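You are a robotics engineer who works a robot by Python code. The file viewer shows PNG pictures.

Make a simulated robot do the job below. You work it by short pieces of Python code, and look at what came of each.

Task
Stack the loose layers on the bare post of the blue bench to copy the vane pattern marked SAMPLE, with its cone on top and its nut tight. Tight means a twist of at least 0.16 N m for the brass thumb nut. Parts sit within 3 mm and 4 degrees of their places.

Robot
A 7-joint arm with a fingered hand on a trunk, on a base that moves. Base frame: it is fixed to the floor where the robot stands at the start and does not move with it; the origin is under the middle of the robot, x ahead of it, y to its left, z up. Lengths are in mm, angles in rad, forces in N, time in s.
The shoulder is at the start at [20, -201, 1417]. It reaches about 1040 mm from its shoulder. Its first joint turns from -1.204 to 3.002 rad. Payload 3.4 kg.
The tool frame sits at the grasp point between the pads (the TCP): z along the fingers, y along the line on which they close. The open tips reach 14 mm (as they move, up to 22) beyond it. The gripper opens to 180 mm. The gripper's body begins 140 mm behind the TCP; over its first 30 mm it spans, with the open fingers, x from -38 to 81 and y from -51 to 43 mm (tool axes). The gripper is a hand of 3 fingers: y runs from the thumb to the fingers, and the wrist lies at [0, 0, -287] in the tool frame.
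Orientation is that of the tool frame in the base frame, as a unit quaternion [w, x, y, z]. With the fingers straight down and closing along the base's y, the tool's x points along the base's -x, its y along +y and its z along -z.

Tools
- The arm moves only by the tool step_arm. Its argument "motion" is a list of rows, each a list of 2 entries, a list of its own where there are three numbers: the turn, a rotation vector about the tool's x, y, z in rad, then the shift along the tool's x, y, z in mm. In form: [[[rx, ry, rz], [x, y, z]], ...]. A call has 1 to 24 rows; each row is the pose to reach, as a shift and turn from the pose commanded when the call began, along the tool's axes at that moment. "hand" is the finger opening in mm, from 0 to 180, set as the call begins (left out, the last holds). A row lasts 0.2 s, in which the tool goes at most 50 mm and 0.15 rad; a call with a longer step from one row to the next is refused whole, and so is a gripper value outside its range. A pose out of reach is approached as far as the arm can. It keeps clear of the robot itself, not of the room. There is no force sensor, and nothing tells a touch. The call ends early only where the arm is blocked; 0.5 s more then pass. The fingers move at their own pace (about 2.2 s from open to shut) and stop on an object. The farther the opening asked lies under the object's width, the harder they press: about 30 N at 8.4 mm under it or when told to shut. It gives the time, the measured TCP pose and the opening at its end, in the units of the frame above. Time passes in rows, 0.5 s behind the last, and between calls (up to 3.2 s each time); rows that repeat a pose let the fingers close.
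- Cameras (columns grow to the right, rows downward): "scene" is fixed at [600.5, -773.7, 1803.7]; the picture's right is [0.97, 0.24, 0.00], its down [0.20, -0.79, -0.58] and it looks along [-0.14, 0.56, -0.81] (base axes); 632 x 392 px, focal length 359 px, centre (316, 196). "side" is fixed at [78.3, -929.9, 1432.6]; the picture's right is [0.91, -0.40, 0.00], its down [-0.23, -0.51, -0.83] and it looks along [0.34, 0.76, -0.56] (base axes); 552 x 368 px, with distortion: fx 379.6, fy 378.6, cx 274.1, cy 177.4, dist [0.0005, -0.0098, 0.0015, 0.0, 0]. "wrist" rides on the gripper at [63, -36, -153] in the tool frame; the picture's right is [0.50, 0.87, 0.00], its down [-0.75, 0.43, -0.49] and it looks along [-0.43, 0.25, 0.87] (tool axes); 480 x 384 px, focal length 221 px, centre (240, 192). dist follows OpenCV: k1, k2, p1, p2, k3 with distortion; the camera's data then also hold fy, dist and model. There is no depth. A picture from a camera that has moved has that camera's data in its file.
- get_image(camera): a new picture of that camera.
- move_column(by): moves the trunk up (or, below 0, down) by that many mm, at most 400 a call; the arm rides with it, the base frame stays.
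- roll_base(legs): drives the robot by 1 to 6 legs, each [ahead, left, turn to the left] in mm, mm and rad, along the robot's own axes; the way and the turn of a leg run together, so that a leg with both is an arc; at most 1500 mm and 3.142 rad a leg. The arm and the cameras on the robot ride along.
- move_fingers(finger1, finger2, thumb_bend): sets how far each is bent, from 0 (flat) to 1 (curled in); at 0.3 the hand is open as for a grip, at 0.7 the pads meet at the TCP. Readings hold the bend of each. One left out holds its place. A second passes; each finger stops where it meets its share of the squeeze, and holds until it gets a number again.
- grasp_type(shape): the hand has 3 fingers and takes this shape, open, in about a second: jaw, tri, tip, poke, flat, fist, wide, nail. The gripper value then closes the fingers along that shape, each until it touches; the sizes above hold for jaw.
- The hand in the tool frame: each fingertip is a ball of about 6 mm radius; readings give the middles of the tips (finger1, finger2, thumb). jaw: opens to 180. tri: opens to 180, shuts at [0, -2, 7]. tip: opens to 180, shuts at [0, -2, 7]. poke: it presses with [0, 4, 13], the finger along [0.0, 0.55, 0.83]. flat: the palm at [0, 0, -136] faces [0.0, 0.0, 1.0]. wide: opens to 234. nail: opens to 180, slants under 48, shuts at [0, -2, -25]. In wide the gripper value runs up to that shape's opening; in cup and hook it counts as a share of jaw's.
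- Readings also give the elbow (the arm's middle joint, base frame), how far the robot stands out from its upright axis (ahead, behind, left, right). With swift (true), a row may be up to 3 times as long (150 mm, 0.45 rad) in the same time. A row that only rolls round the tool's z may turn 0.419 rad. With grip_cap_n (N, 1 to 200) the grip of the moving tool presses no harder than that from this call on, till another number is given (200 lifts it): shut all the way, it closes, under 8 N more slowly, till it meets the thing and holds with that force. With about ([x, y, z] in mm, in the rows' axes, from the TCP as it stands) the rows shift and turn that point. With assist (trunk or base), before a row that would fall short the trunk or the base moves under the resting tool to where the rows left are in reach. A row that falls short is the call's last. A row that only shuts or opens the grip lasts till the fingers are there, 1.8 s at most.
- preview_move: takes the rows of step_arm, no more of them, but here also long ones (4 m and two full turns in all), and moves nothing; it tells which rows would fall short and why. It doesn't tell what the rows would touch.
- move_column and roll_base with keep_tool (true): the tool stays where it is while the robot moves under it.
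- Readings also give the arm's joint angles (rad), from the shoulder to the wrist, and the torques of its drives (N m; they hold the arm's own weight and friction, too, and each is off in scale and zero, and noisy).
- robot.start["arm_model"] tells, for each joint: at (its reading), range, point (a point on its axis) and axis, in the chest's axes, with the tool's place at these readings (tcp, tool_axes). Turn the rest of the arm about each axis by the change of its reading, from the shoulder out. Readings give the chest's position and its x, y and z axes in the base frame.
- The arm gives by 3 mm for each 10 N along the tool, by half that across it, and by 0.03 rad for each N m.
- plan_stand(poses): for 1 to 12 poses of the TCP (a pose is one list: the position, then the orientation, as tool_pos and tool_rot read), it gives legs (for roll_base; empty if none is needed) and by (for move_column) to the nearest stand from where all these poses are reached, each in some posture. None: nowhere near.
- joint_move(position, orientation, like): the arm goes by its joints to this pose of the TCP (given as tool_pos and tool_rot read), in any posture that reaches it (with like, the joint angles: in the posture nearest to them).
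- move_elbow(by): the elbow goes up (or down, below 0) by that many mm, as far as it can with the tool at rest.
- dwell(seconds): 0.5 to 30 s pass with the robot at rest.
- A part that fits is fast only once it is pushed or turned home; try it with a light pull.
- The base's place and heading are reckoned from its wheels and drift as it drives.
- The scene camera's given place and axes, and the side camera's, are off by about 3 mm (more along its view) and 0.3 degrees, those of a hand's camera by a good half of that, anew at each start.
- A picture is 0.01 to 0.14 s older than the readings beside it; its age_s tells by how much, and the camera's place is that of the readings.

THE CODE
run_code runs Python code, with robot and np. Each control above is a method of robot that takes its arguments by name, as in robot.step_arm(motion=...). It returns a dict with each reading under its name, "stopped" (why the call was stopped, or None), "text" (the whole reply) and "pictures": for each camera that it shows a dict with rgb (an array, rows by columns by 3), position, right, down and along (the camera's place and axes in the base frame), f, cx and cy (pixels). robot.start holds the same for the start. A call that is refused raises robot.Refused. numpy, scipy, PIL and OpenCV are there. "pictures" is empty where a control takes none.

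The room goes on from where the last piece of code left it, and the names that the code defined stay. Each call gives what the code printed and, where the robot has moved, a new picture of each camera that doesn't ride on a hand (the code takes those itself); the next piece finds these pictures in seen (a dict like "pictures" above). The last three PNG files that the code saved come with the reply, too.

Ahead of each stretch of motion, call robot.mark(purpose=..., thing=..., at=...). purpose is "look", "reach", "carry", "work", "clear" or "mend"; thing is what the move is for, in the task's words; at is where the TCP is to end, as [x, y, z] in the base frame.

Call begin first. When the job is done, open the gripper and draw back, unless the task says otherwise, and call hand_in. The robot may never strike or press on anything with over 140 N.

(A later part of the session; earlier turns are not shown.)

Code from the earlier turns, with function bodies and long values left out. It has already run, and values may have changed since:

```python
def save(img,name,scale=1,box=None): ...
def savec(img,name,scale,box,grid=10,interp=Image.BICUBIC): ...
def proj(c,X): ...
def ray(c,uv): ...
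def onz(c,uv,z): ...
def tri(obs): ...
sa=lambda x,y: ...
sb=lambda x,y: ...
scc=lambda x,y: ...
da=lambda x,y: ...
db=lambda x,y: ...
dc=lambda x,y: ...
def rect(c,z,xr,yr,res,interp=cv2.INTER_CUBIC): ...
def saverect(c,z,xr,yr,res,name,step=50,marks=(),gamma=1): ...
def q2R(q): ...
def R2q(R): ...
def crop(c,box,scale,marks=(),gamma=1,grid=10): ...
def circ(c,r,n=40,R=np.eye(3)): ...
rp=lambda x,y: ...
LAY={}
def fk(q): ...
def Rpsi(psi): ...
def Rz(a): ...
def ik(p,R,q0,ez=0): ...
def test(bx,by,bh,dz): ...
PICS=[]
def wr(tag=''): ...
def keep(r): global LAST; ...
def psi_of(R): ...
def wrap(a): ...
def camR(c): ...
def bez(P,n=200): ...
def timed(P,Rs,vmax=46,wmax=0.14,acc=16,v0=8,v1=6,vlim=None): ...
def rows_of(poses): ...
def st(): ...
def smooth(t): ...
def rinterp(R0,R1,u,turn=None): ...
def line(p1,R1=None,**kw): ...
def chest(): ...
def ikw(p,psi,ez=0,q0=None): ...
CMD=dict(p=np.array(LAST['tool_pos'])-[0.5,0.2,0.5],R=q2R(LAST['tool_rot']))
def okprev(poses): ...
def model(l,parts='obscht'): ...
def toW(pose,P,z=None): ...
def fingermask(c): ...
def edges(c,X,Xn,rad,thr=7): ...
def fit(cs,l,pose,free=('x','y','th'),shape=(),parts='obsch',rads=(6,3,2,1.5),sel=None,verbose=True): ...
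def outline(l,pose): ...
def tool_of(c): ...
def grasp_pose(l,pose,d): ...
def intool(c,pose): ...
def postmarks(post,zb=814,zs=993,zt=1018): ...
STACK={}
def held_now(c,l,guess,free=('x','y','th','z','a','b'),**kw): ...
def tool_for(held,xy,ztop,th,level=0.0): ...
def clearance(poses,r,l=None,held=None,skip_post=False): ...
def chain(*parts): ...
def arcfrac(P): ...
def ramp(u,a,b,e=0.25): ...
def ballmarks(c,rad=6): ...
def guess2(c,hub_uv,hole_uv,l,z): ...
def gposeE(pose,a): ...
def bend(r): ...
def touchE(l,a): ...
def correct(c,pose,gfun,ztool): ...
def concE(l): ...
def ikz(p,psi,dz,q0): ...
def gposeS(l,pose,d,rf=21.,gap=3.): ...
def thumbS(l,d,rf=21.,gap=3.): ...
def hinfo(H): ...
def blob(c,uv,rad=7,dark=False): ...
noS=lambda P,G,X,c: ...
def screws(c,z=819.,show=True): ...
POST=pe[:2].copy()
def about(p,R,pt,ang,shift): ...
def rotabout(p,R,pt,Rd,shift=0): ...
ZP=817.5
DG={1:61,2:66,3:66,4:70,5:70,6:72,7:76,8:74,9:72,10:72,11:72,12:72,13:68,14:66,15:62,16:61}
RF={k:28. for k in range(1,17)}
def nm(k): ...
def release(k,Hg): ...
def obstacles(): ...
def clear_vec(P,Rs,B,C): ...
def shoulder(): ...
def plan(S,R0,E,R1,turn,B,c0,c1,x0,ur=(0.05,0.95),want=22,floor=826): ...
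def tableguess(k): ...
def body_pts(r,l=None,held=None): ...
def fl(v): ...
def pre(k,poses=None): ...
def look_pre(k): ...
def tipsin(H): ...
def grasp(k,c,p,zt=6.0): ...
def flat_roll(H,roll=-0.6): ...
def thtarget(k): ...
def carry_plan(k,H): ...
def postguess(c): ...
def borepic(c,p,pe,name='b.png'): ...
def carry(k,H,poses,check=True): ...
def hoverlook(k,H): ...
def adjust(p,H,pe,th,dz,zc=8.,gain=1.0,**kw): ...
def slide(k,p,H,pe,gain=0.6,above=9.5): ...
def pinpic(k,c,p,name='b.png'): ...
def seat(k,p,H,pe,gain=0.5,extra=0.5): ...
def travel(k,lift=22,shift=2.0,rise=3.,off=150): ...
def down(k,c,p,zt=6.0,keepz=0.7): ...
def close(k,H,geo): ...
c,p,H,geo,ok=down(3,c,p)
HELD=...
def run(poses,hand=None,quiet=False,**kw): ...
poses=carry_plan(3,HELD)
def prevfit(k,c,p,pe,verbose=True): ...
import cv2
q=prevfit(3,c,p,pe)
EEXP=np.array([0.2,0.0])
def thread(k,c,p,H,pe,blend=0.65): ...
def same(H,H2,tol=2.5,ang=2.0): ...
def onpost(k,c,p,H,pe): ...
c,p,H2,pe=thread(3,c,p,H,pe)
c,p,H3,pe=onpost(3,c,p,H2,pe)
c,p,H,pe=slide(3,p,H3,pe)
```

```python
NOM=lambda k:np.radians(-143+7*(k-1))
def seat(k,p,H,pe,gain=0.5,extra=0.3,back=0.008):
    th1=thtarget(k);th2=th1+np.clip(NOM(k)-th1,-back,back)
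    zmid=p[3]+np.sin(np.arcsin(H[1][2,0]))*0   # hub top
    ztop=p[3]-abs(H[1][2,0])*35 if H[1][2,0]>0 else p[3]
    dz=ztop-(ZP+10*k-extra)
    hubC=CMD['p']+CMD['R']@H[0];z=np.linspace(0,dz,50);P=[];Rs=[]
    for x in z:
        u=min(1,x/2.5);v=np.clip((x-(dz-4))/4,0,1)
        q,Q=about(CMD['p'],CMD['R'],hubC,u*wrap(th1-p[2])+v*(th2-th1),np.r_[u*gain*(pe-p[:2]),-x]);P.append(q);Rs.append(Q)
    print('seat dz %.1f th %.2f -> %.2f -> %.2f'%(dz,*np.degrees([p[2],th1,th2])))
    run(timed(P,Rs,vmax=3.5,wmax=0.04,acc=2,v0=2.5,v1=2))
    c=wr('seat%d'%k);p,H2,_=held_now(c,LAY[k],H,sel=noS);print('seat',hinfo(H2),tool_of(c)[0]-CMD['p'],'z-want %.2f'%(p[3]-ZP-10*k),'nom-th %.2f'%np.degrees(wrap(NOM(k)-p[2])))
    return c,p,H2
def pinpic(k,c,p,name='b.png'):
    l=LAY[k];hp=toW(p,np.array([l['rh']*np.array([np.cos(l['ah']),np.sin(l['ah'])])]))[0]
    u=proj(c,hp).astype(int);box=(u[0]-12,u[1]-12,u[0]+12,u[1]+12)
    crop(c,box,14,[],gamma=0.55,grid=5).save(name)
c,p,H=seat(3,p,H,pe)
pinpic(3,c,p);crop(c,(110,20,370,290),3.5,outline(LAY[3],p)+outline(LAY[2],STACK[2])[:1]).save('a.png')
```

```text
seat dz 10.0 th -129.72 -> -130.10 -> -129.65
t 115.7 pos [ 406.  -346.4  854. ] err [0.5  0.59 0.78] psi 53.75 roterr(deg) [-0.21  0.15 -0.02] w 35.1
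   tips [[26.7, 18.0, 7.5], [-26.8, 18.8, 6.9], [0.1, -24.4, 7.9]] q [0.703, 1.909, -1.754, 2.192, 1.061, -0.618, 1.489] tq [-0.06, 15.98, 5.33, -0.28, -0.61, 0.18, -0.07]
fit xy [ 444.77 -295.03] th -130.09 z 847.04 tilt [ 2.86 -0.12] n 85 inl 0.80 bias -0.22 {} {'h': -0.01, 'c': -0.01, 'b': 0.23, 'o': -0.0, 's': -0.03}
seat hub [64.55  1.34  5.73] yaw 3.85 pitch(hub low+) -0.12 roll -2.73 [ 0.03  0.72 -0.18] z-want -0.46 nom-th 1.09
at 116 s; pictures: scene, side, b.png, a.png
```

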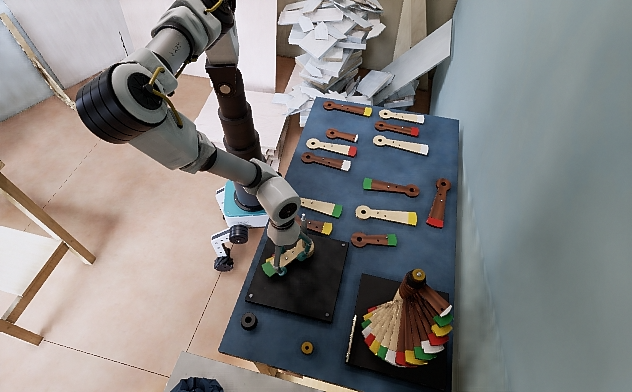

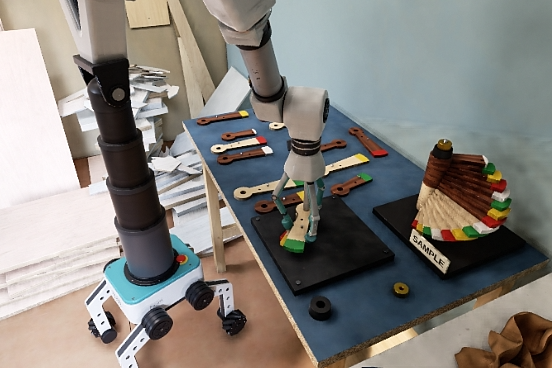

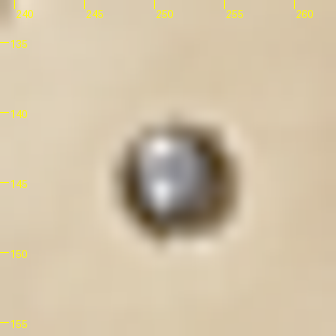

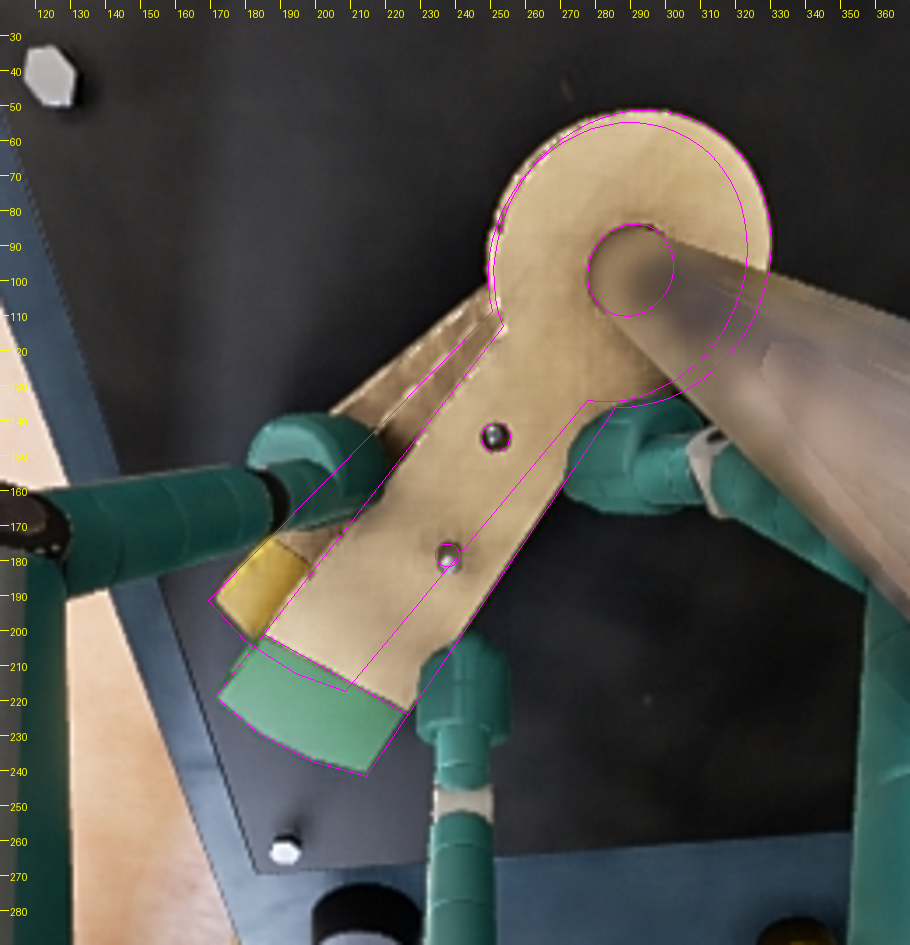

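```python
for k in range(4,16): RF[k]=37.;DG[k]=max(DG[k],71 if k<15 else 69)
def release(k,Hg,rf=None,rt=None):
    robot.mark(purpose='clear',thing=nm(k),at=[float(x) for x in CMD['p']])
    f=np.array(LAST['fingertips'])
    if rf is None: rf=2*(f[:2,1].max()+2.8)-2.5
    if rt is None: rt=-f[2,1]+9
    print('release to',rf,rt)
    keep(robot.move_fingers(finger1=bend(rf),finger2=bend(rf),thumb_bend=bend(rt)));st()
    c=wr('rel%d'%k);h=Hg[0].copy();t,R=tool_of(c);hw=t+R@h;Rl=R@Hg[1]
    p,_=fit(c,LAY[k],[hw[0],hw[1],np.arctan2(Rl[1,0],Rl[0,0]),hw[2],0,0],('x','y','th','z'),sel=noS)
    STACK[k]=p;H=intool(c,p);print('RELEASED',k,'z-want %.2f'%(p[3]-ZP-10*k),'nom-th %.2f'%np.degrees(wrap(NOM(k)-p[2])),hinfo(H))
    l=LAY[k];g=[]
    for f in LAST['fingertips']:
        x=H[1].T@(np.array(f)-H[0]);g.append(abs(x[1])-6-(l['w0']+l['k']*x[0]))
    print('  gaps',np.round(g,1))
    return c,p,H,g
def run(poses,hand=None,quiet=False,hand2=None,split=None,**kw):
    if not okprev(poses): raise RuntimeError('preview')
    n=int(np.ceil(len(poses)/24));m=int(np.ceil(len(poses)/n))
    cuts=list(range(0,len(poses),m))+[len(poses)] if split is None else [0,split,len(poses)]
    for j,(i,i2) in enumerate(zip(cuts[:-1],cuts[1:])):
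        ch=poses[i:i2];a=dict(kw)
        if hand is not None and j==0: a['hand']=float(hand)
        if hand2 is not None and j==1: a['hand']=float(hand2)
        r=keep(robot.step_arm(motion=rows_of(ch),**a))
        CMD['p'],CMD['R']=ch[-1][0].copy(),ch[-1][1].copy()
        if len(cuts)>2: print('  elbow',r['elbow'],'tcp',r['tool_pos'])
        if r['stopped'] or 'out of reach' in r['text']:
            print('STOPPED',r['text']);raise RuntimeError('stopped')
    if not quiet: st()
    return r
c,p,H,g=release(3,H)
crop(c,(110,20,370,290),3.5,outline(LAY[3],p)).save('b.png')
poses=travel(4,shift=0.5,rise=3.0);print(len(poses),okprev(poses))
for q,Q in poses[::2]: print(q,round(np.degrees(psi_of(Q))))
```

```text
release to 40.7 33.4
t 117.5 pos [ 406.5 -347.3  851.7] err [ 1.   -0.31 -1.52] psi 53.59 roterr(deg) [-0.31  0.1  -0.17] w 53.2
   tips [[36.9, 22.7, 7.7], [-36.6, 21.5, 7.2], [0.8, -36.3, 7.1]] q [0.703, 1.909, -1.756, 2.19, 1.058, -0.614, 1.491] tq [0.18, 16.6, 5.0, 0.27, -0.48, 0.15, -0.08]
fit xy [ 443.77 -295.61] th -130.33 z 847.65 tilt [0. 0.] n 91 inl 0.82 bias -0.29 {} {'o': -0.04, 'h': -0.07, 'b': 0.2, 's': -0.04}
RELEASED 3 z-want 0.15 nom-th 1.33 hub [64.61  0.34  4.42] yaw 3.98 pitch(hub low+) -0.17 roll 0.12
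  gaps [4.1 2.4 8.9]
len 966 pen 1.3 minclear 21.6 zmax 993
turn 132.42632749015792
25 True
[ 405.91 -347.28  858.24] 54
[ 416.22 -358.57  901.6 ] 54
[ 477.93 -372.37  961.36] 59
[ 543.74 -324.87  991.21] 73
[ 582.69 -244.86  990.17] 88
[ 606.31 -159.49  978.27] 104
[622.43 -72.99 962.35] 119
[634.39  13.88 944.79] 134
[643.95 100.94 926.66] 150
[652.25 188.1  908.42] 165
[660.29 275.24 889.94] 180
[669.03 359.64 868.83] -174
[673.51 393.42 845.  ] -174
at 118 s; pictures: scene, side, b.png
```

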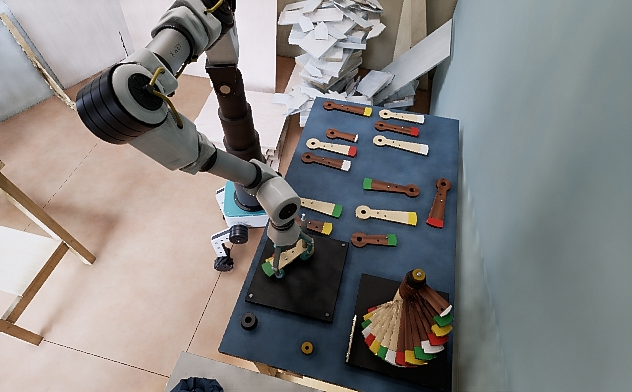

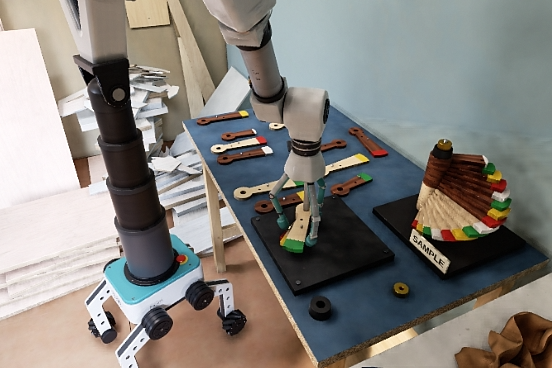

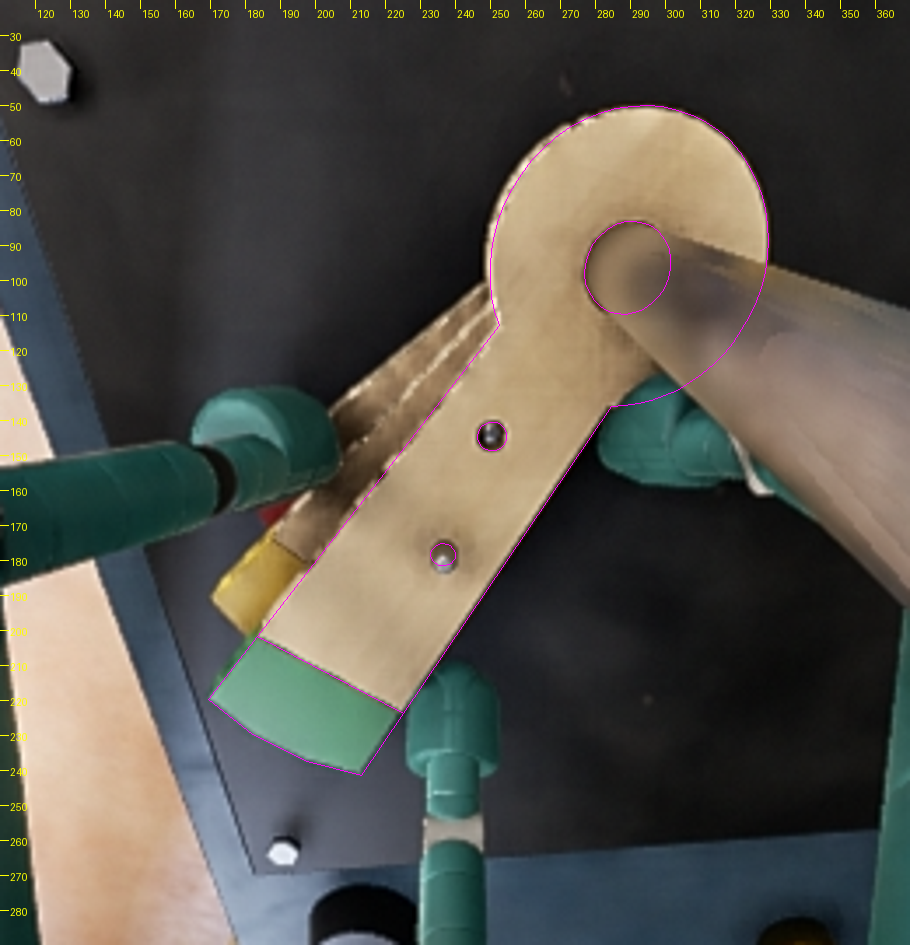

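```python
def pre(k,poses,hand=60):
    robot.mark(purpose='reach',thing=nm(k),at=fl([*poses[-1][0][:2],815.5]))
    run(poses,hand2=hand,split=len(poses)//2);print('elbow',LAST['elbow'])
    return look_pre(k)
c,p,ok=pre(4,poses)
```

```text
elbow [354.2, -367.2, 1313.9] tcp [616.6, -116.0, 967.8]
  elbow [469.7, 100.9, 1206.4] tcp [673.5, 394.9, 841.1]
t 123.7 pos [673.5 394.9 841.1] err [-0.01  1.48 -3.9 ] psi -174.04 roterr(deg) [-0.46  0.09 -0.23] w 60.3
   tips [[31.6, 19.0, 7.8], [-31.2, 18.4, 7.4], [0.8, -36.3, 7.1]] q [1.119, -0.002, -1.438, 0.901, 1.129, -1.398, -0.433] tq [25.6, -2.73, 6.36, 3.05, -0.93, 0.03, 0.03]
elbow [469.7, 100.9, 1206.4]
fit xy [601.59 385.32] th 1.70 z 810.55 tilt [0. 0.] n 195 inl 0.98 bias -0.06 {} {'h': -0.07, 'c': -0.39, 'b': 0.07, 's': -0.07, 'o': 0.2, 'S': -0.07}
fit xy [601.43 385.46] th 1.71 z 809.66 tilt [0. 0.] n 196 inl 1.00 bias -0.10 {'w0': 12.064, 'k': 0.078, 'L': 155.239, 'rh': 69.043, 'ah': -3.427} {'h': -0.06, 'c': 0.05, 'b': 0.04, 's': 0.0, 'o': -0.0, 'S': -0.0}
pre ok True hub [73.22 -1.97 31.96] yaw 4.29 pitch(hub low+) 0.15 roll -0.37 [ 0.62  1.87 -3.62]
at 124 s; pictures: scene, side, a.png
```

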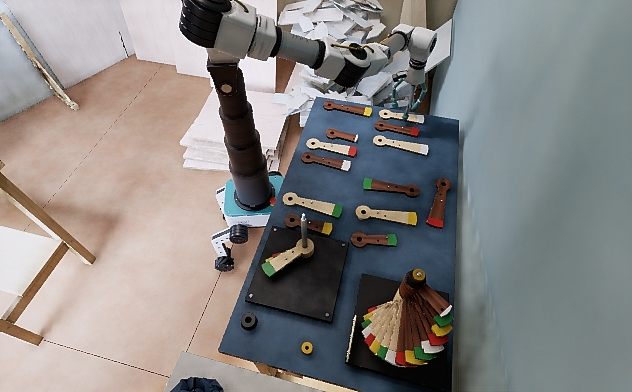

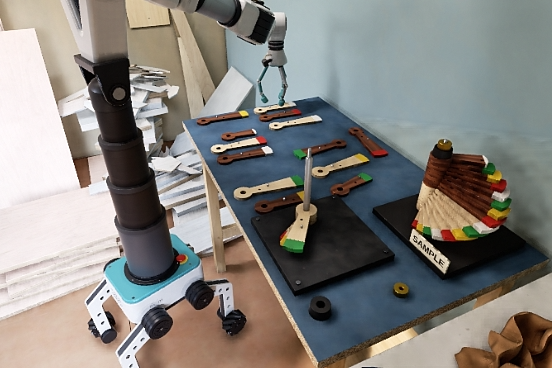

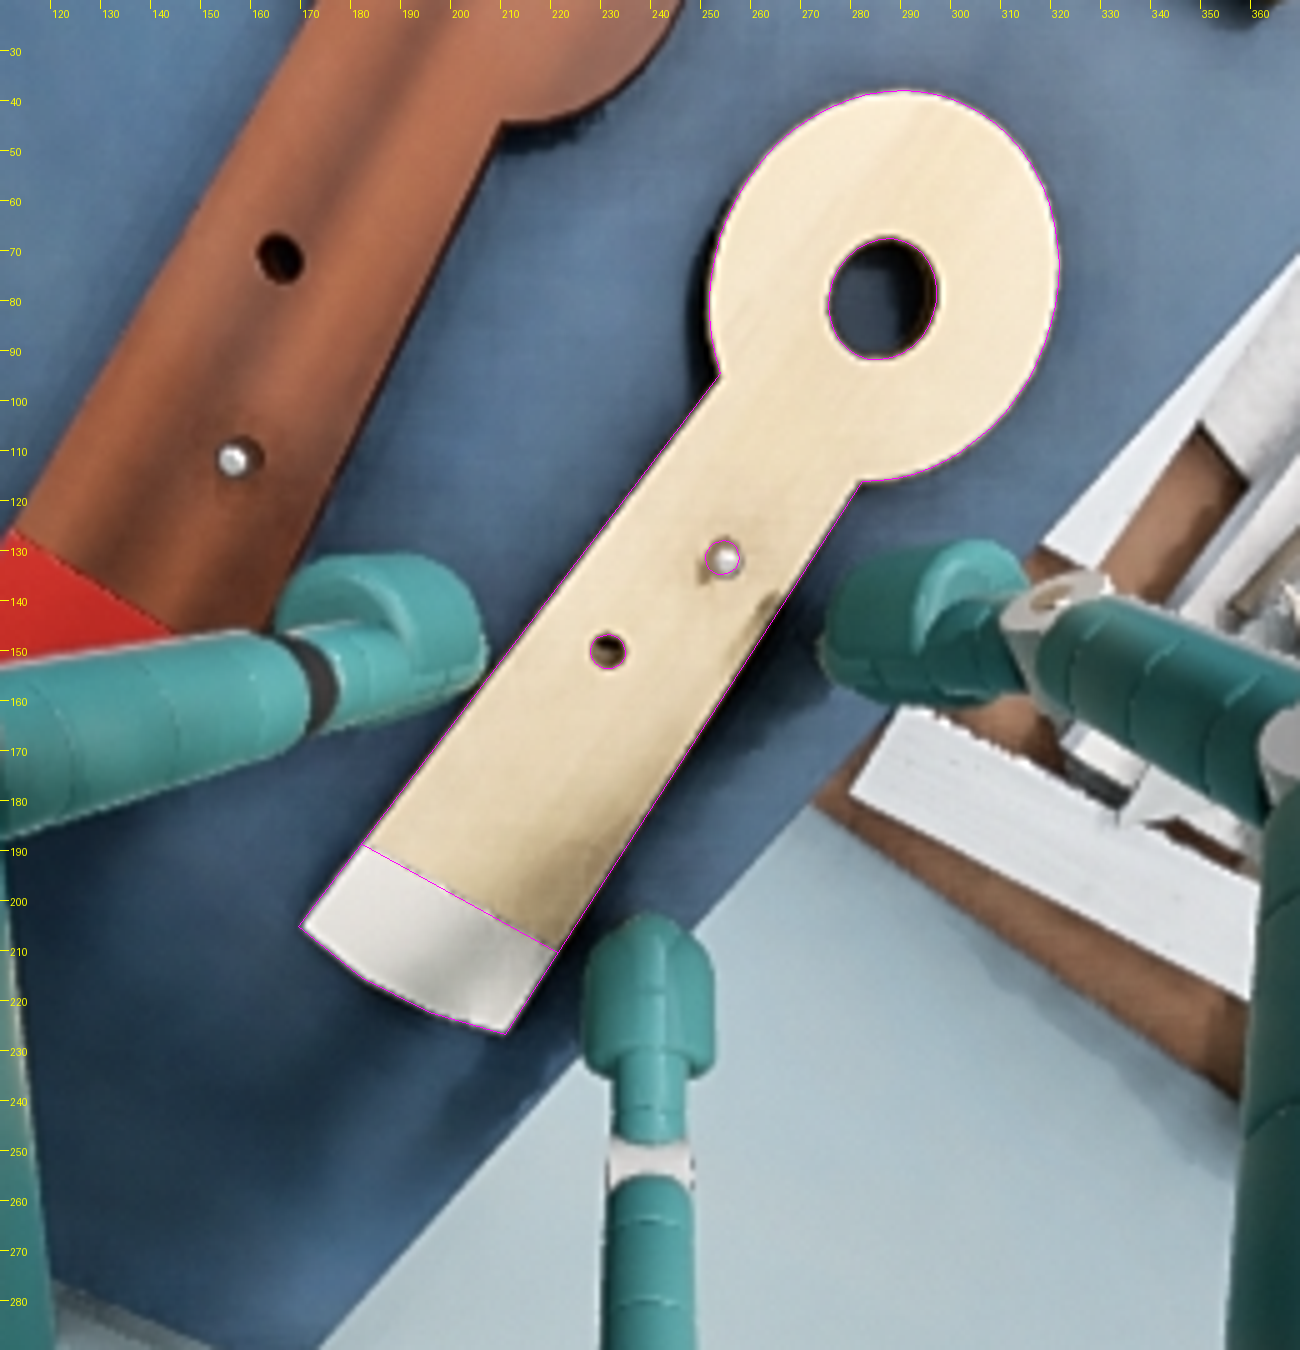

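```python
c,p,H,geo,ok=down(4,c,p)
if ok:
    HELD=close(4,H,geo)
    poses=carry_plan(4,HELD);print(len(poses),okprev(poses))
```

```text
free 7.770566836307765
fit xy [600.22 385.95] th 1.63 z 809.18 tilt [0. 0.] n 189 inl 0.98 bias -0.12 {} {'h': 0.02, 'c': 0.11, 'b': 0.09, 's': -0.03, 'o': -0.03, 'S': -0.0}
low hub [71.66 -3.49  6.08] yaw 4.31 pitch(hub low+) 0.22 roll -0.14 [[37.7, 25.2, -1.0], [100.9, 29.5, -1.8], [73.1, -27.4, -1.2]] err [ 0.62  1.87 -3.62] -> [-0.13  2.4  -3.22]
t 126.2 pos [673.  394.7 815.7] err [ 1.7   0.25 -2.5 ] psi -173.35 roterr(deg) [-0.36  0.21  0.29] w 39.4
   tips [[31.7, 19.6, 6.8], [-31.5, 20.3, 7.7], [-0.1, -25.2, 9.2]] q [1.094, -0.044, -1.45, 0.81, 1.121, -1.349, -0.482] tq [24.07, -3.58, 5.19, 2.23, -0.51, 0.15, 0.05]
fit xy [601.13 390.91] th 1.78 z 808.08 tilt [1.08 0.06] n 169 inl 0.99 bias -0.16 {} {'h': -0.08, 'c': 0.01, 'b': 0.06, 's': 0.0, 'o': 0.02, 'S': -0.0}
grip hub [71.43  3.32  6.66] yaw 4.78 pitch(hub low+) 0.07 roll -1.50 [[38.2, 19.5, -0.7], [101.2, 25.5, -1.8], [73.7, -22.5, -2.0]]
len 859 pen 0.1 minclear 19.9 zmax 1064
23 True
at 126 s; pictures: scene, side, a.png
```

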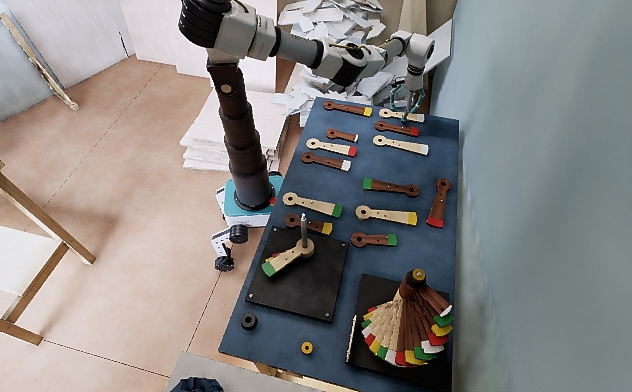

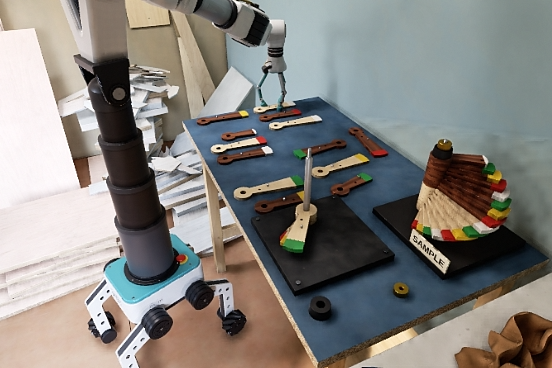

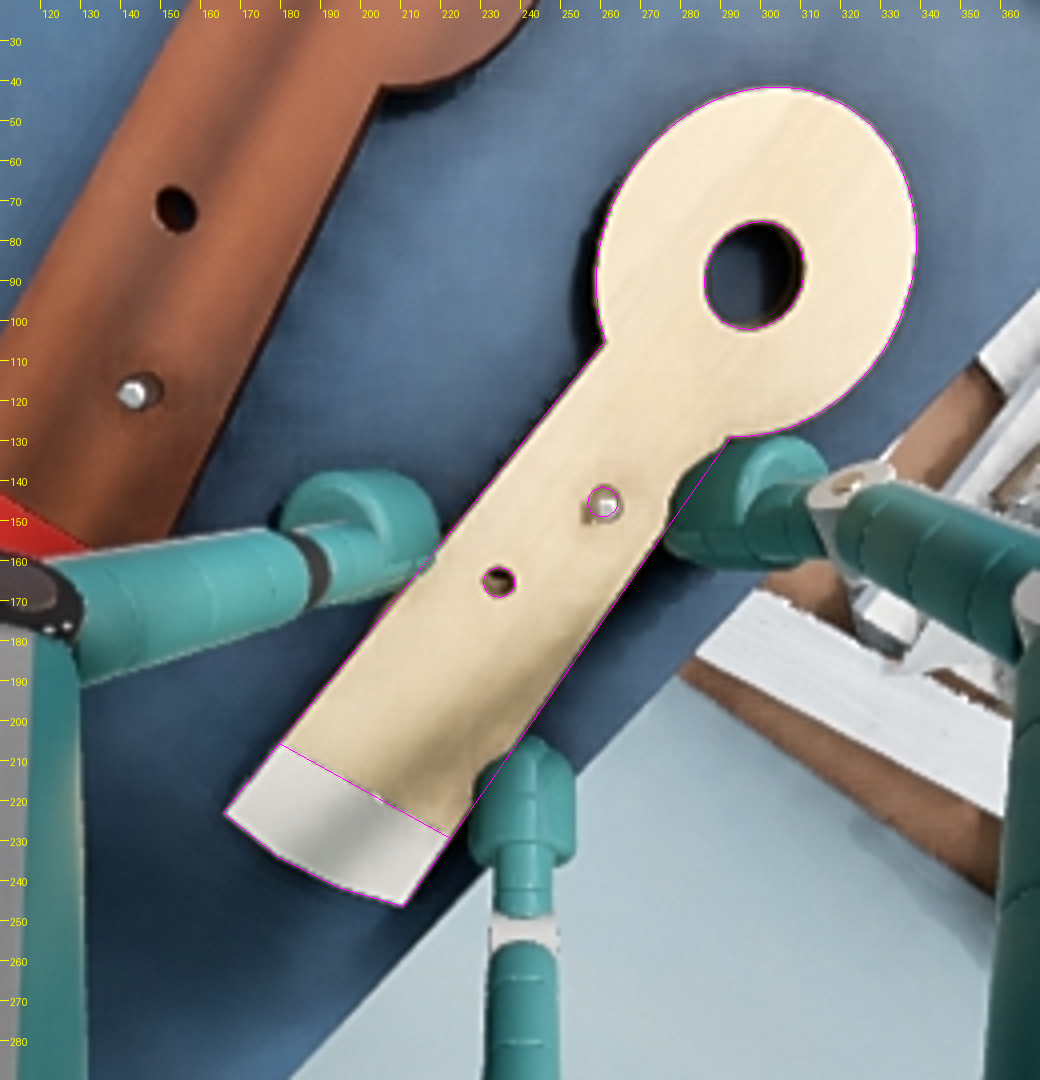

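```python
def topost(k,HELD,poses,check=False):
    c,p,H,pe=carry(k,HELD,poses,check=check)
    assert same(HELD,H,3.5,3.0) and np.linalg.norm(pe-p[:2])<5,'hover'
    q=prevfit(k,c,p,pe);print('prev heading now %.2f, at release %.2f'%(np.degrees(q[2]),np.degrees(STACK[k-1][2])))
    crop(c,(150,30,350,230),4,outline(LAY[k-1],q)).save('c.png')
    assert abs(wrap(q[2]-STACK[k-1][2]))<0.02,'prev moved'
    c,p,H2,pe=thread(k,c,p,H,pe)
    assert same(H,H2) and np.linalg.norm(pe-p[:2])<3.5,'flush'
    c,p,H3,pe=onpost(k,c,p,H2,pe)
    assert same(H2,H3),'on'
    c,p,H,pe=slide(k,p,H3,pe)
    crop(c,(110,20,370,290),3.5,outline(LAY[k],p)+outline(LAY[k-1],STACK[k-1])[:1]).save('a.png')
    assert same(H3,H,3,2.5),'above'
    return c,p,H,pe
c,p,H,pe=topost(4,HELD,poses,check=True)
```

```text
fit xy [597.73 386.69] th 1.65 z 838.58 tilt [1.51 0.48] n 171 inl 0.94 bias -0.17 {} {'h': -0.1, 'c': 0.01, 'b': 0.04, 's': 0.01, 'o': -0.02, 'S': 0.02}
lift hub [71.59  3.09  6.24] yaw 4.78 pitch(hub low+) -0.31 roll -1.68
t 132.9 pos [ 405.5 -356.5 1045.1] err [-2.08  0.32 -0.56] psi 61.59 roterr(deg) [-0.37  0.18 -0.03] w 39.3
   tips [[31.7, 19.6, 6.8], [-31.6, 17.9, 7.7], [-0.1, -25.2, 9.2]] q [0.899, 2.274, -1.389, 2.384, 1.604, -1.035, 0.97] tq [-3.21, 12.0, 7.96, -1.82, -0.71, -0.07, 0.02]
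elbow [86.5, -395.2, 1518.4]
fit xy [ 442.1  -297.86] th -123.02 z 1038.76 tilt [ 2.19 -0.11] n 129 inl 0.84 bias -0.30 {} {'h': -0.35, 'c': 0.0, 'b': 0.15, 'o': -0.0, 's': -0.04}
hover hub [71.28  3.07  6.08] yaw 4.71 pitch(hub low+) -0.40 roll -2.14 [-1.95 -2.28 -0.18]
screws {'s1': array([ 333.33, -252.03]), 's2': array([ 555.13, -252.93])}
post by screws [array([ 443.83, -296.83]), array([ 445.13, -296.73])]
hub->post [2.38 1.08]
fit xy [ 444.48 -296.78] th -130.55 z 847.50 tilt [0. 0.] n 63 inl 0.68 bias -0.01 {} {'h': 0.03, 'c': -0.95, 'S': 0.0}
prev heading now -130.55, at release -130.33
e [-1.98 -1.05]
adjust [0.96 0.39] -0.15 -29.8
fit xy [ 445.1  -296.28] th -123.03 z 1008.73 tilt [2.66 0.43] n 129 inl 0.87 bias -0.35 {} {'h': -0.38, 'c': -0.03, 'b': 0.08, 'o': 0.01, 's': -0.04}
screws {'s1': array([ 335.3 , -251.32]), 's2': array([ 556.13, -252.16])}
post by screws [array([ 445.8 , -296.12]), array([ 446.13, -295.96])]
flush hub [71.26  3.01  5.93] yaw 4.64 pitch(hub low+) -0.50 roll -2.26 e [-1.36 -0.69] hub->post [0.86 0.24]
adjust [0.69 0.19] -0.13 -26.7
fit xy [ 444.57 -295.1 ] th -123.15 z 983.13 tilt [2.82 0.61] n 128 inl 0.83 bias -0.40 {} {'h': -0.09, 'c': 0.03, 'b': 0.39, 'o': 0.02, 's': -0.05}
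screws {'s1': array([ 333.64, -249.95]), 's2': array([ 555.15, -251.04])}
post by screws [array([ 444.14, -294.75]), array([ 445.15, -294.84])]
on hub [71.34  2.51  5.72] yaw 4.31 pitch(hub low+) -0.67 roll -2.57 e [-1.16 -1.07] hub->post [0.07 0.3 ]
adjust [0.04 0.18] -0.02 -116.1
t 138.6 pos [ 409.1 -354.4  872.4] err [ 0.14  1.46 -0.64] psi 61.18 roterr(deg) [-0.14 -0.22 -0.15] w 39.2
   tips [[31.9, 19.3, 6.7], [-31.8, 20.5, 8.1], [-0.1, -25.2, 9.2]] q [0.85, 1.962, -1.805, 2.206, 1.148, -0.696, 1.246] tq [-0.69, 13.74, 5.9, 0.35, -0.67, 0.14, 0.02]
fit xy [ 444.56 -295.73] th -122.87 z 870.18 tilt [3.46 3.4 ] n 105 inl 0.90 bias -0.21 {} {'h': -0.11, 'c': -0.0, 'b': 0.48, 'o': 0.0, 's': -0.09}
above hub [69.68  1.48  2.23] yaw 3.79 pitch(hub low+) -3.48 roll -3.26 [ 0.54 -0.09 -0.52]
screws {'s1': array([ 334.25, -249.62]), 's2': array([ 556.54, -251.15])}
post by screws [array([ 444.75, -294.42]), array([ 446.54, -294.95])]
hub->post [1.08 1.04] dth -0.3
Traceback (most recent call last):
  File "code74", line 15, in <module>
    c,p,H,pe=topost(4,HELD,poses,check=True)
             ~~~~~~^^^^^^^^^^^^^^^^^^^^^^^^^
  File "code74", line 13, in topost
    assert same(H3,H,3,2.5),'above'
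           ~~~~^^^^^^^^^^^^
AssertionError: above
at 139 s; pictures: scene, side, c.png, b.png, a.png
```

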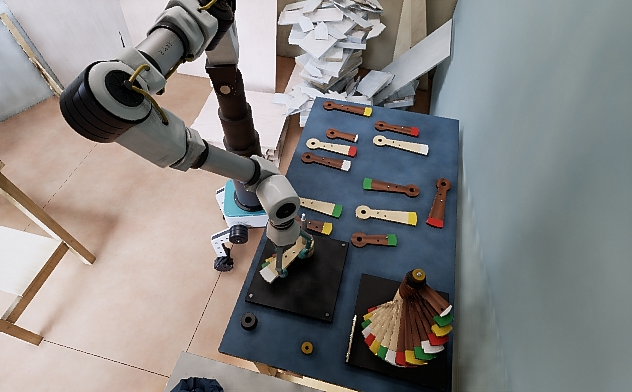

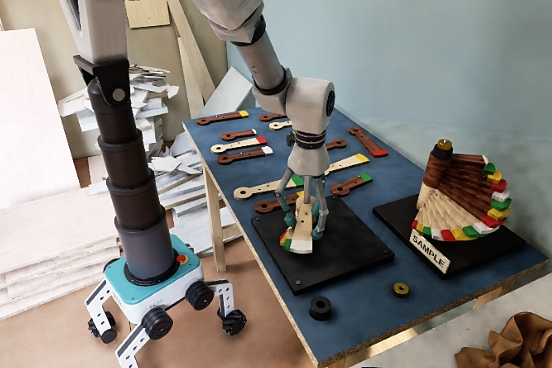

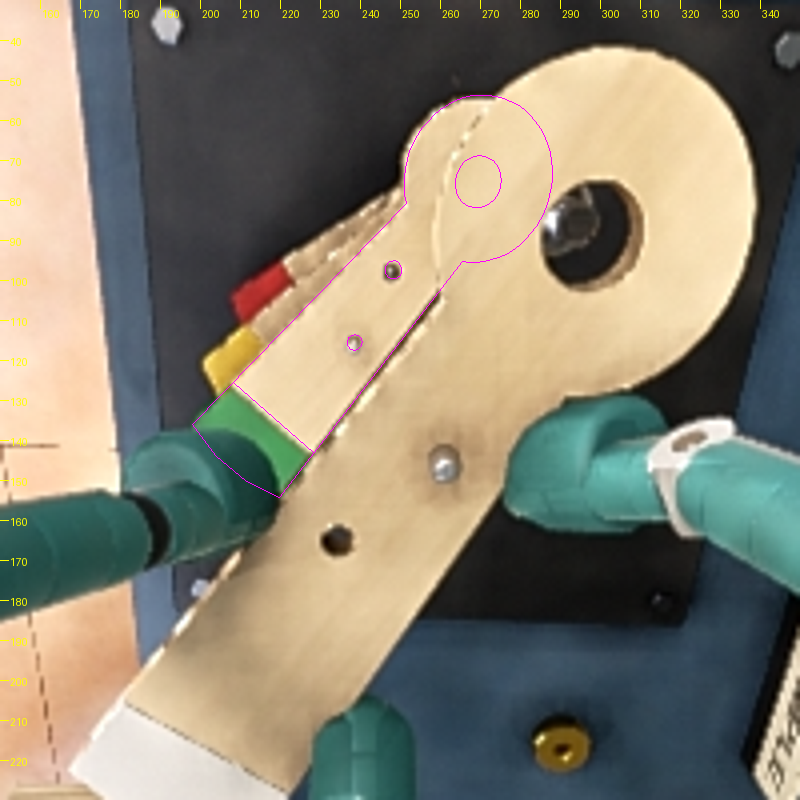

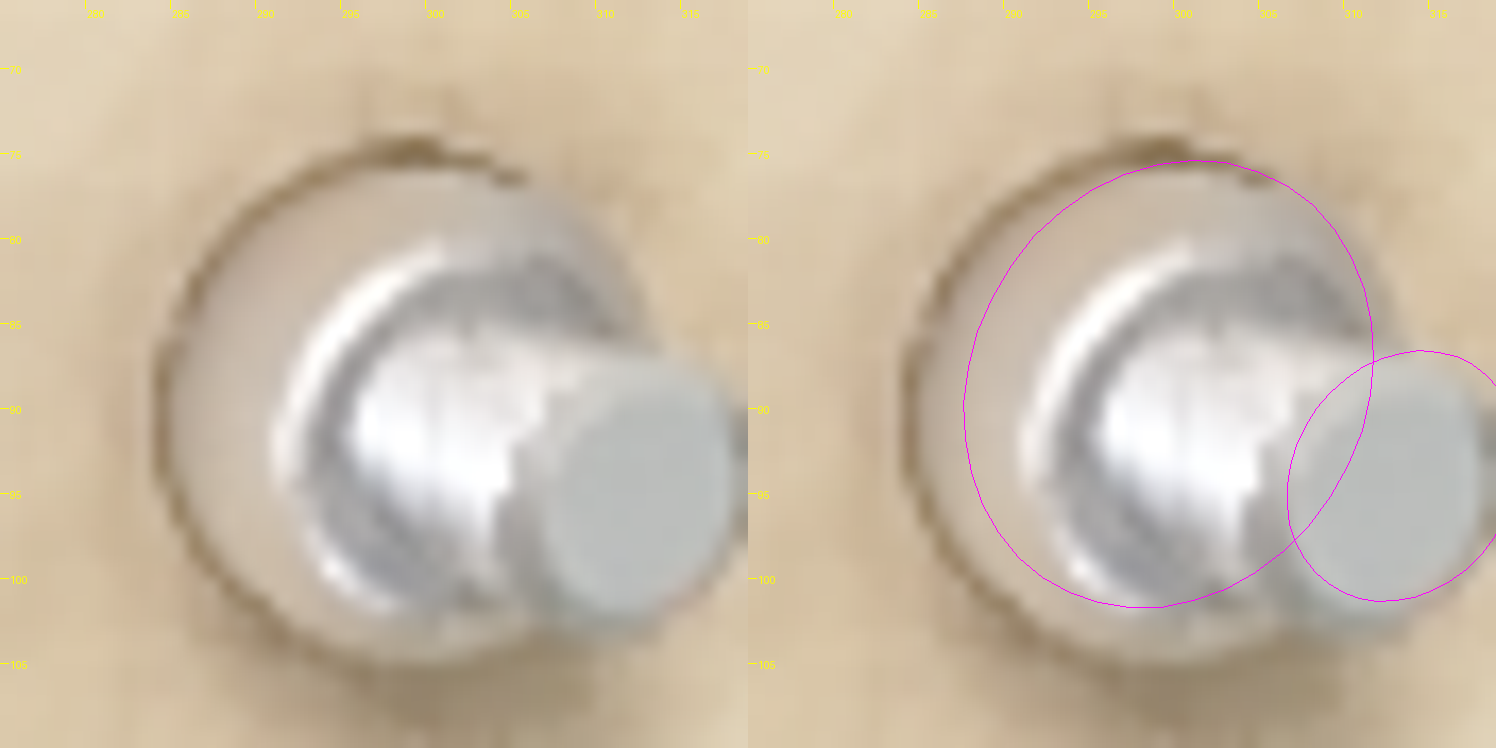

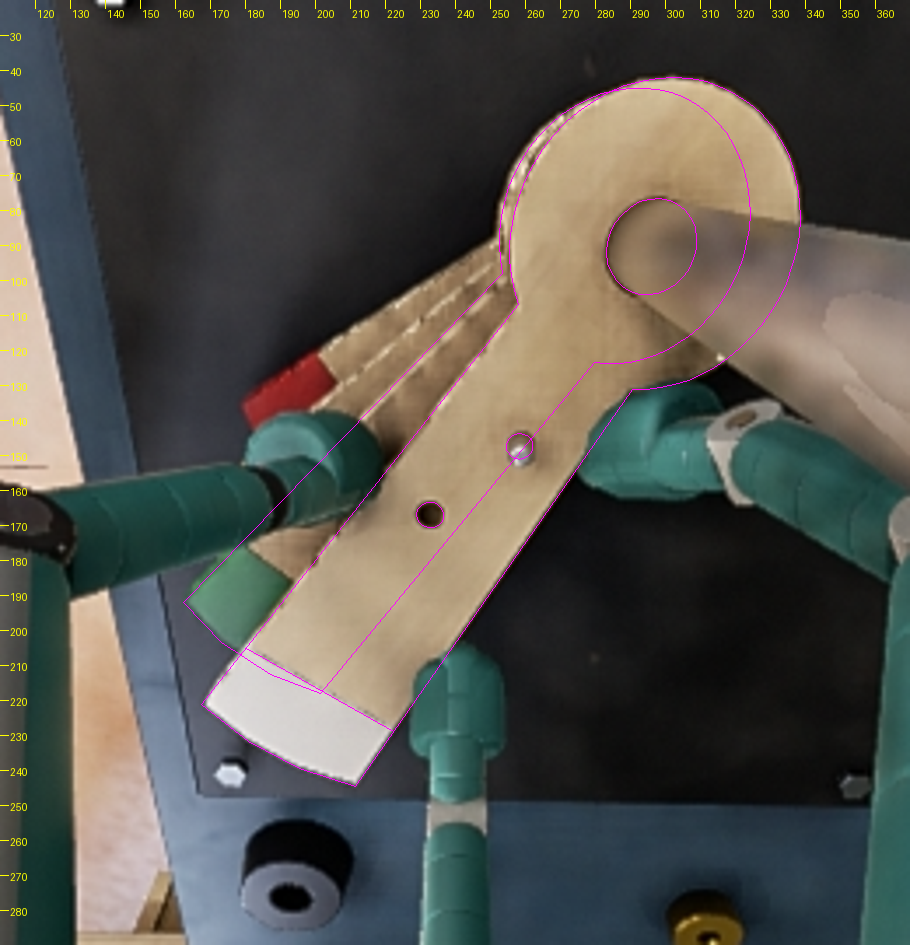

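```python
PB=np.array([443.2,-295.1])
def hubcmd(H): return CMD['p']+CMD['R']@H[0]
def seat(k,p,H,pe,extra=0.3,back=0.008):
    th1=thtarget(k);th2=th1+np.clip(NOM(k)-th1,-back,back)
    ztop=p[3]-H[1][2,0]*H[0][0]
    dz=ztop-(ZP+10*k-extra)
    hubC=hubcmd(H);z=np.linspace(0,dz,50);P=[];Rs=[];sh=np.clip(0.7*(PB-hubC[:2]),-1,1)
    for x in z:
        u=min(1,x/2.0);v=np.clip((x-(dz-4))/4,0,1)
        q,Q=about(CMD['p'],CMD['R'],hubC,u*wrap(th1-p[2])+v*(th2-th1),np.r_[u*sh,-x]);P.append(q);Rs.append(Q)
    print('seat dz %.1f th %.2f -> %.2f -> %.2f'%(dz,*np.degrees([p[2],th1,th2])),'hubcmd',hubC[:2],'shift',sh)
    run(timed(P,Rs,vmax=3.5,wmax=0.04,acc=2,v0=2.5,v1=2))
    c=wr('seat%d'%k);p,H2,_=held_now(c,LAY[k],H,sel=noS);print('seat',hinfo(H2),tool_of(c)[0]-CMD['p'],'z-want %.2f'%(p[3]-ZP-10*k),'nom-th %.2f'%np.degrees(wrap(NOM(k)-p[2])),'hubcmd',hubcmd(H2)[:2])
    pinpic(k,c,p);crop(c,(110,20,370,290),3.5,outline(LAY[k],p)+outline(LAY[k-1],STACK[k-1])[:1]).save('a.png')
    return c,p,H2
def slide(k,p,H,pe,above=9.5):
    dz=p[3]-(ZP+10*k+above);hubC=hubcmd(H);sh=np.clip(PB-hubC[:2],-2,2);z=np.linspace(0,dz,80);P=[];Rs=[]
    for x in z:
        u=min(1,x/min(dz*0.8,60))
        q,Q=about(CMD['p'],CMD['R'],hubC,u*wrap(thtarget(k)-p[2]),np.r_[u*sh,-x]);P.append(q);Rs.append(Q)
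    print('slide hubcmd',hubC[:2],'shift',sh)
    run(timed(P,Rs,vmax=20,wmax=0.04,acc=5,v0=5,v1=4),quiet=True)
    c=wr('abv%d'%k);p,H2,_=held_now(c,LAY[k],H,sel=noS);print('above',hinfo(H2),tool_of(c)[0]-CMD['p'],'hubcmd',hubcmd(H2)[:2])
    pe=postguess(c);print('hub->post',pe-p[:2],'dth',np.degrees(wrap(thtarget(k)-p[2])).round(2))
    return c,p,H2,pe
c=PICS[-1];p,H,_=held_now(c,LAY[4],(np.array([69.68,1.48,2.23]),HELD[1]),sel=noS);print(hinfo(H))
c,p,H=seat(4,p,H,None)
```

```text
fit xy [ 444.56 -295.73] th -122.87 z 870.18 tilt [3.46 3.4 ] n 105 inl 0.90 bias -0.21 {} {'h': -0.11, 'c': -0.0, 'b': 0.48, 'o': 0.0, 's': -0.09}
hub [69.68  1.48  2.23] yaw 3.79 pitch(hub low+) -3.48 roll -3.26
seat dz 8.8 th -122.87 -> -123.16 -> -122.70 hubcmd [ 443.69 -295.44] shift [-0.34  0.24]
t 139.8 pos [ 408.8 -355.8  863.8] err [ 0.01 -0.08 -0.49] psi 61.69 roterr(deg) [-0.2  -0.12  0.2 ] w 39.5
   tips [[31.9, 19.3, 6.7], [-31.9, 19.6, 8.6], [-0.1, -25.2, 9.2]] q [0.845, 1.944, -1.82, 2.192, 1.131, -0.681, 1.255] tq [-0.68, 13.53, 5.92, 0.03, -0.51, 0.03, -0.05]
fit xy [ 444.88 -294.65] th -122.82 z 857.92 tilt [2.87 0.07] n 106 inl 0.78 bias -0.26 {} {'h': -0.03, 'c': 0.01, 'b': 0.31, 'o': 0.05, 's': -0.09}
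seat hub [69.9   2.29  6.99] yaw 4.37 pitch(hub low+) -0.18 roll -2.67 [0.78 0.73 0.76] z-want 0.42 nom-th 0.82 hubcmd [ 444.16 -295.4 ]
at 140 s; pictures: scene, side, b.png, a.png
```

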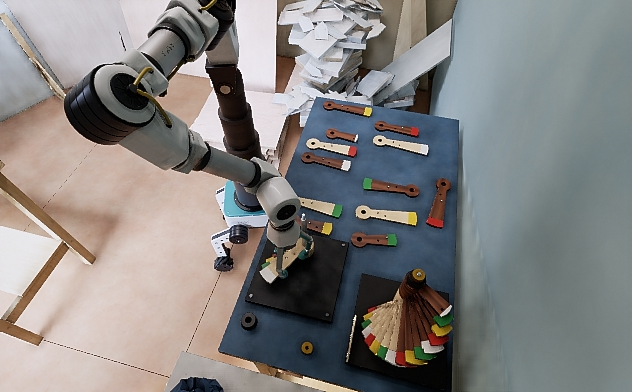

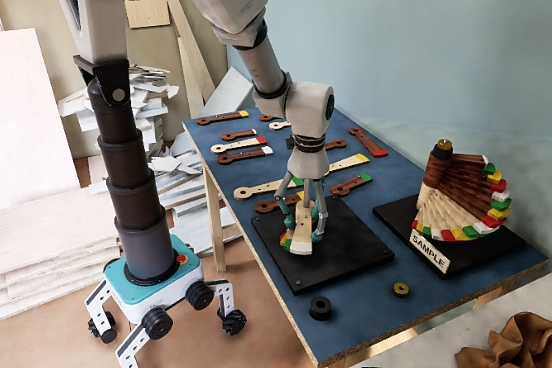

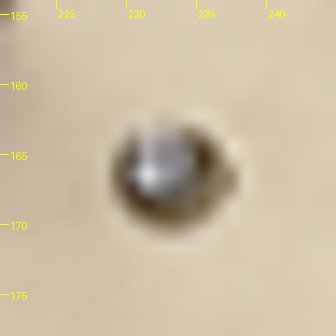

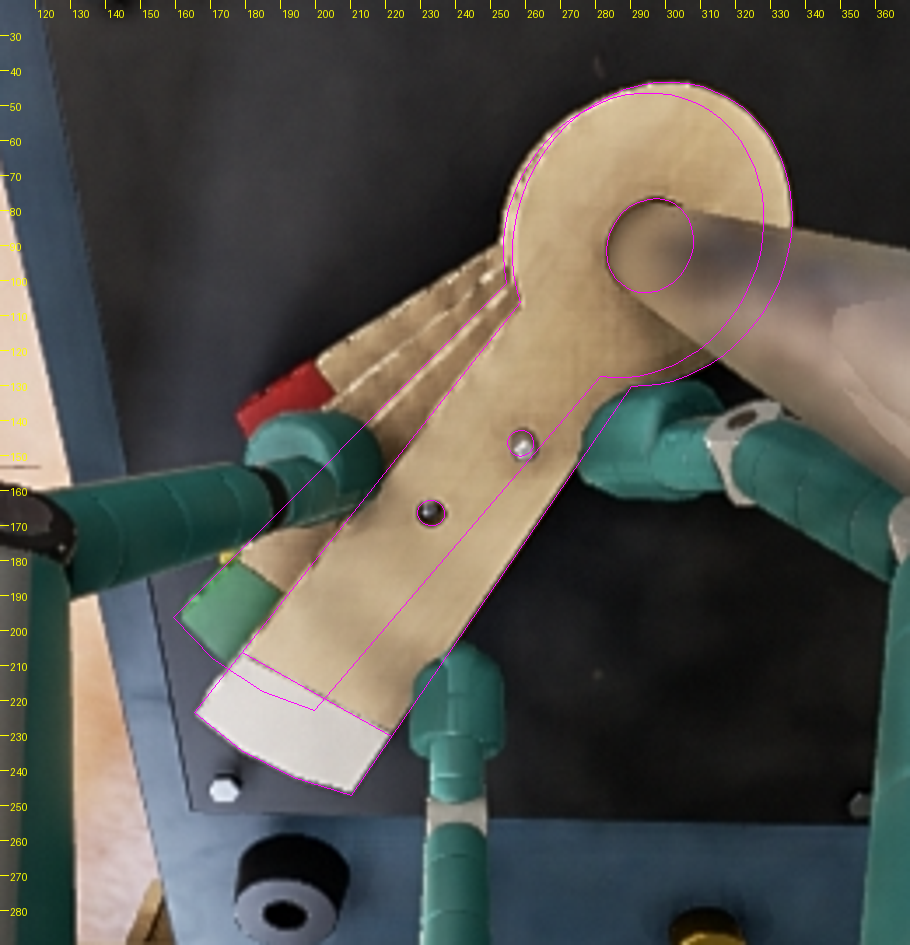

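```python
def nextpre(k,H,hand=60,**kw):
    c,p,H,g=release(k,H)
    crop(c,(110,20,370,290),3,outline(LAY[k],p)).save('b.png')
    assert abs(p[3]-ZP-10*k)<2.0 and min(g)>0.3,'release'
    poses=travel(k+1,shift=0.5,rise=3.0,**kw);print(len(poses))
    return pre(k+1,poses,hand)
c,p,ok=nextpre(4,H)
```

```text
release to 42.300000000000004 34.2
t 140.9 pos [ 408.9 -354.6  864.4] err [0.11 1.12 0.11] psi 61.69 roterr(deg) [-0.04 -0.16  0.2 ] w 55.3
   tips [[39.1, 22.7, 7.3], [-39.1, 22.5, 6.4], [1.0, -36.7, 7.8]] q [0.845, 1.943, -1.822, 2.19, 1.127, -0.677, 1.255] tq [-0.03, 14.8, 5.91, 0.63, -0.55, 0.01, -0.05]
fit xy [ 444.49 -295.83] th -122.91 z 856.41 tilt [0. 0.] n 110 inl 0.82 bias -0.11 {} {'h': -0.03, 'c': -0.17, 'b': 0.49, 'o': 0.1, 's': -0.13}
RELEASED 4 z-want -1.09 nom-th 0.91 hub [69.9   2.03  6.67] yaw 4.50 pitch(hub low+) -0.04 roll 0.12
  gaps [2.7 2.5 9.5]
len 708 pen 0.2 minclear 21.7 zmax 985
turn 120.8479668028609
22
  elbow [280.9, -407.8, 1377.4] tcp [533.8, -174.7, 963.7]
  elbow [435.7, -202.4, 1169.5] tcp [428.4, 158.4, 843.7]
t 146.9 pos [428.4 158.4 843.7] err [ 0.27  0.18 -1.3 ] psi -177.59 roterr(deg) [-0.12  0.23  0.07] w 60.4
   tips [[32.1, 17.8, 7.5], [-30.7, 18.5, 6.3], [-0.1, -37.1, 6.7]] q [0.831, 0.766, -1.567, 2.276, 0.833, -1.536, 0.241] tq [13.79, 4.93, 7.19, 4.56, -0.94, 0.07, -0.09]
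elbow [435.7, -202.4, 1169.5]
fit xy [356.64 153.37] th -1.07 z 806.99 tilt [0. 0.] n 209 inl 0.92 bias 0.06 {} {'h': -0.22, 'c': 0.1, 'b': 0.27, 's': -0.03, 'o': -0.09, 'S': -0.01}
fit xy [356.86 153.09] th -1.06 z 808.57 tilt [0. 0.] n 207 inl 1.00 bias -0.09 {'w0': 12.06, 'k': 0.077, 'L': 165.815, 'rh': 43.898, 'ah': -3.388} {'h': -0.09, 'c': -0.0, 'b': 0.04, 's': -0.01, 'o': -0.0, 'S': -0.01}
pre ok True hub [71.66 -2.35 35.29] yaw 3.48 pitch(hub low+) 0.12 roll -0.11 [ 0.31  0.31 -1.3 ]
at 147 s; pictures: scene, side, b.png, a.png
```

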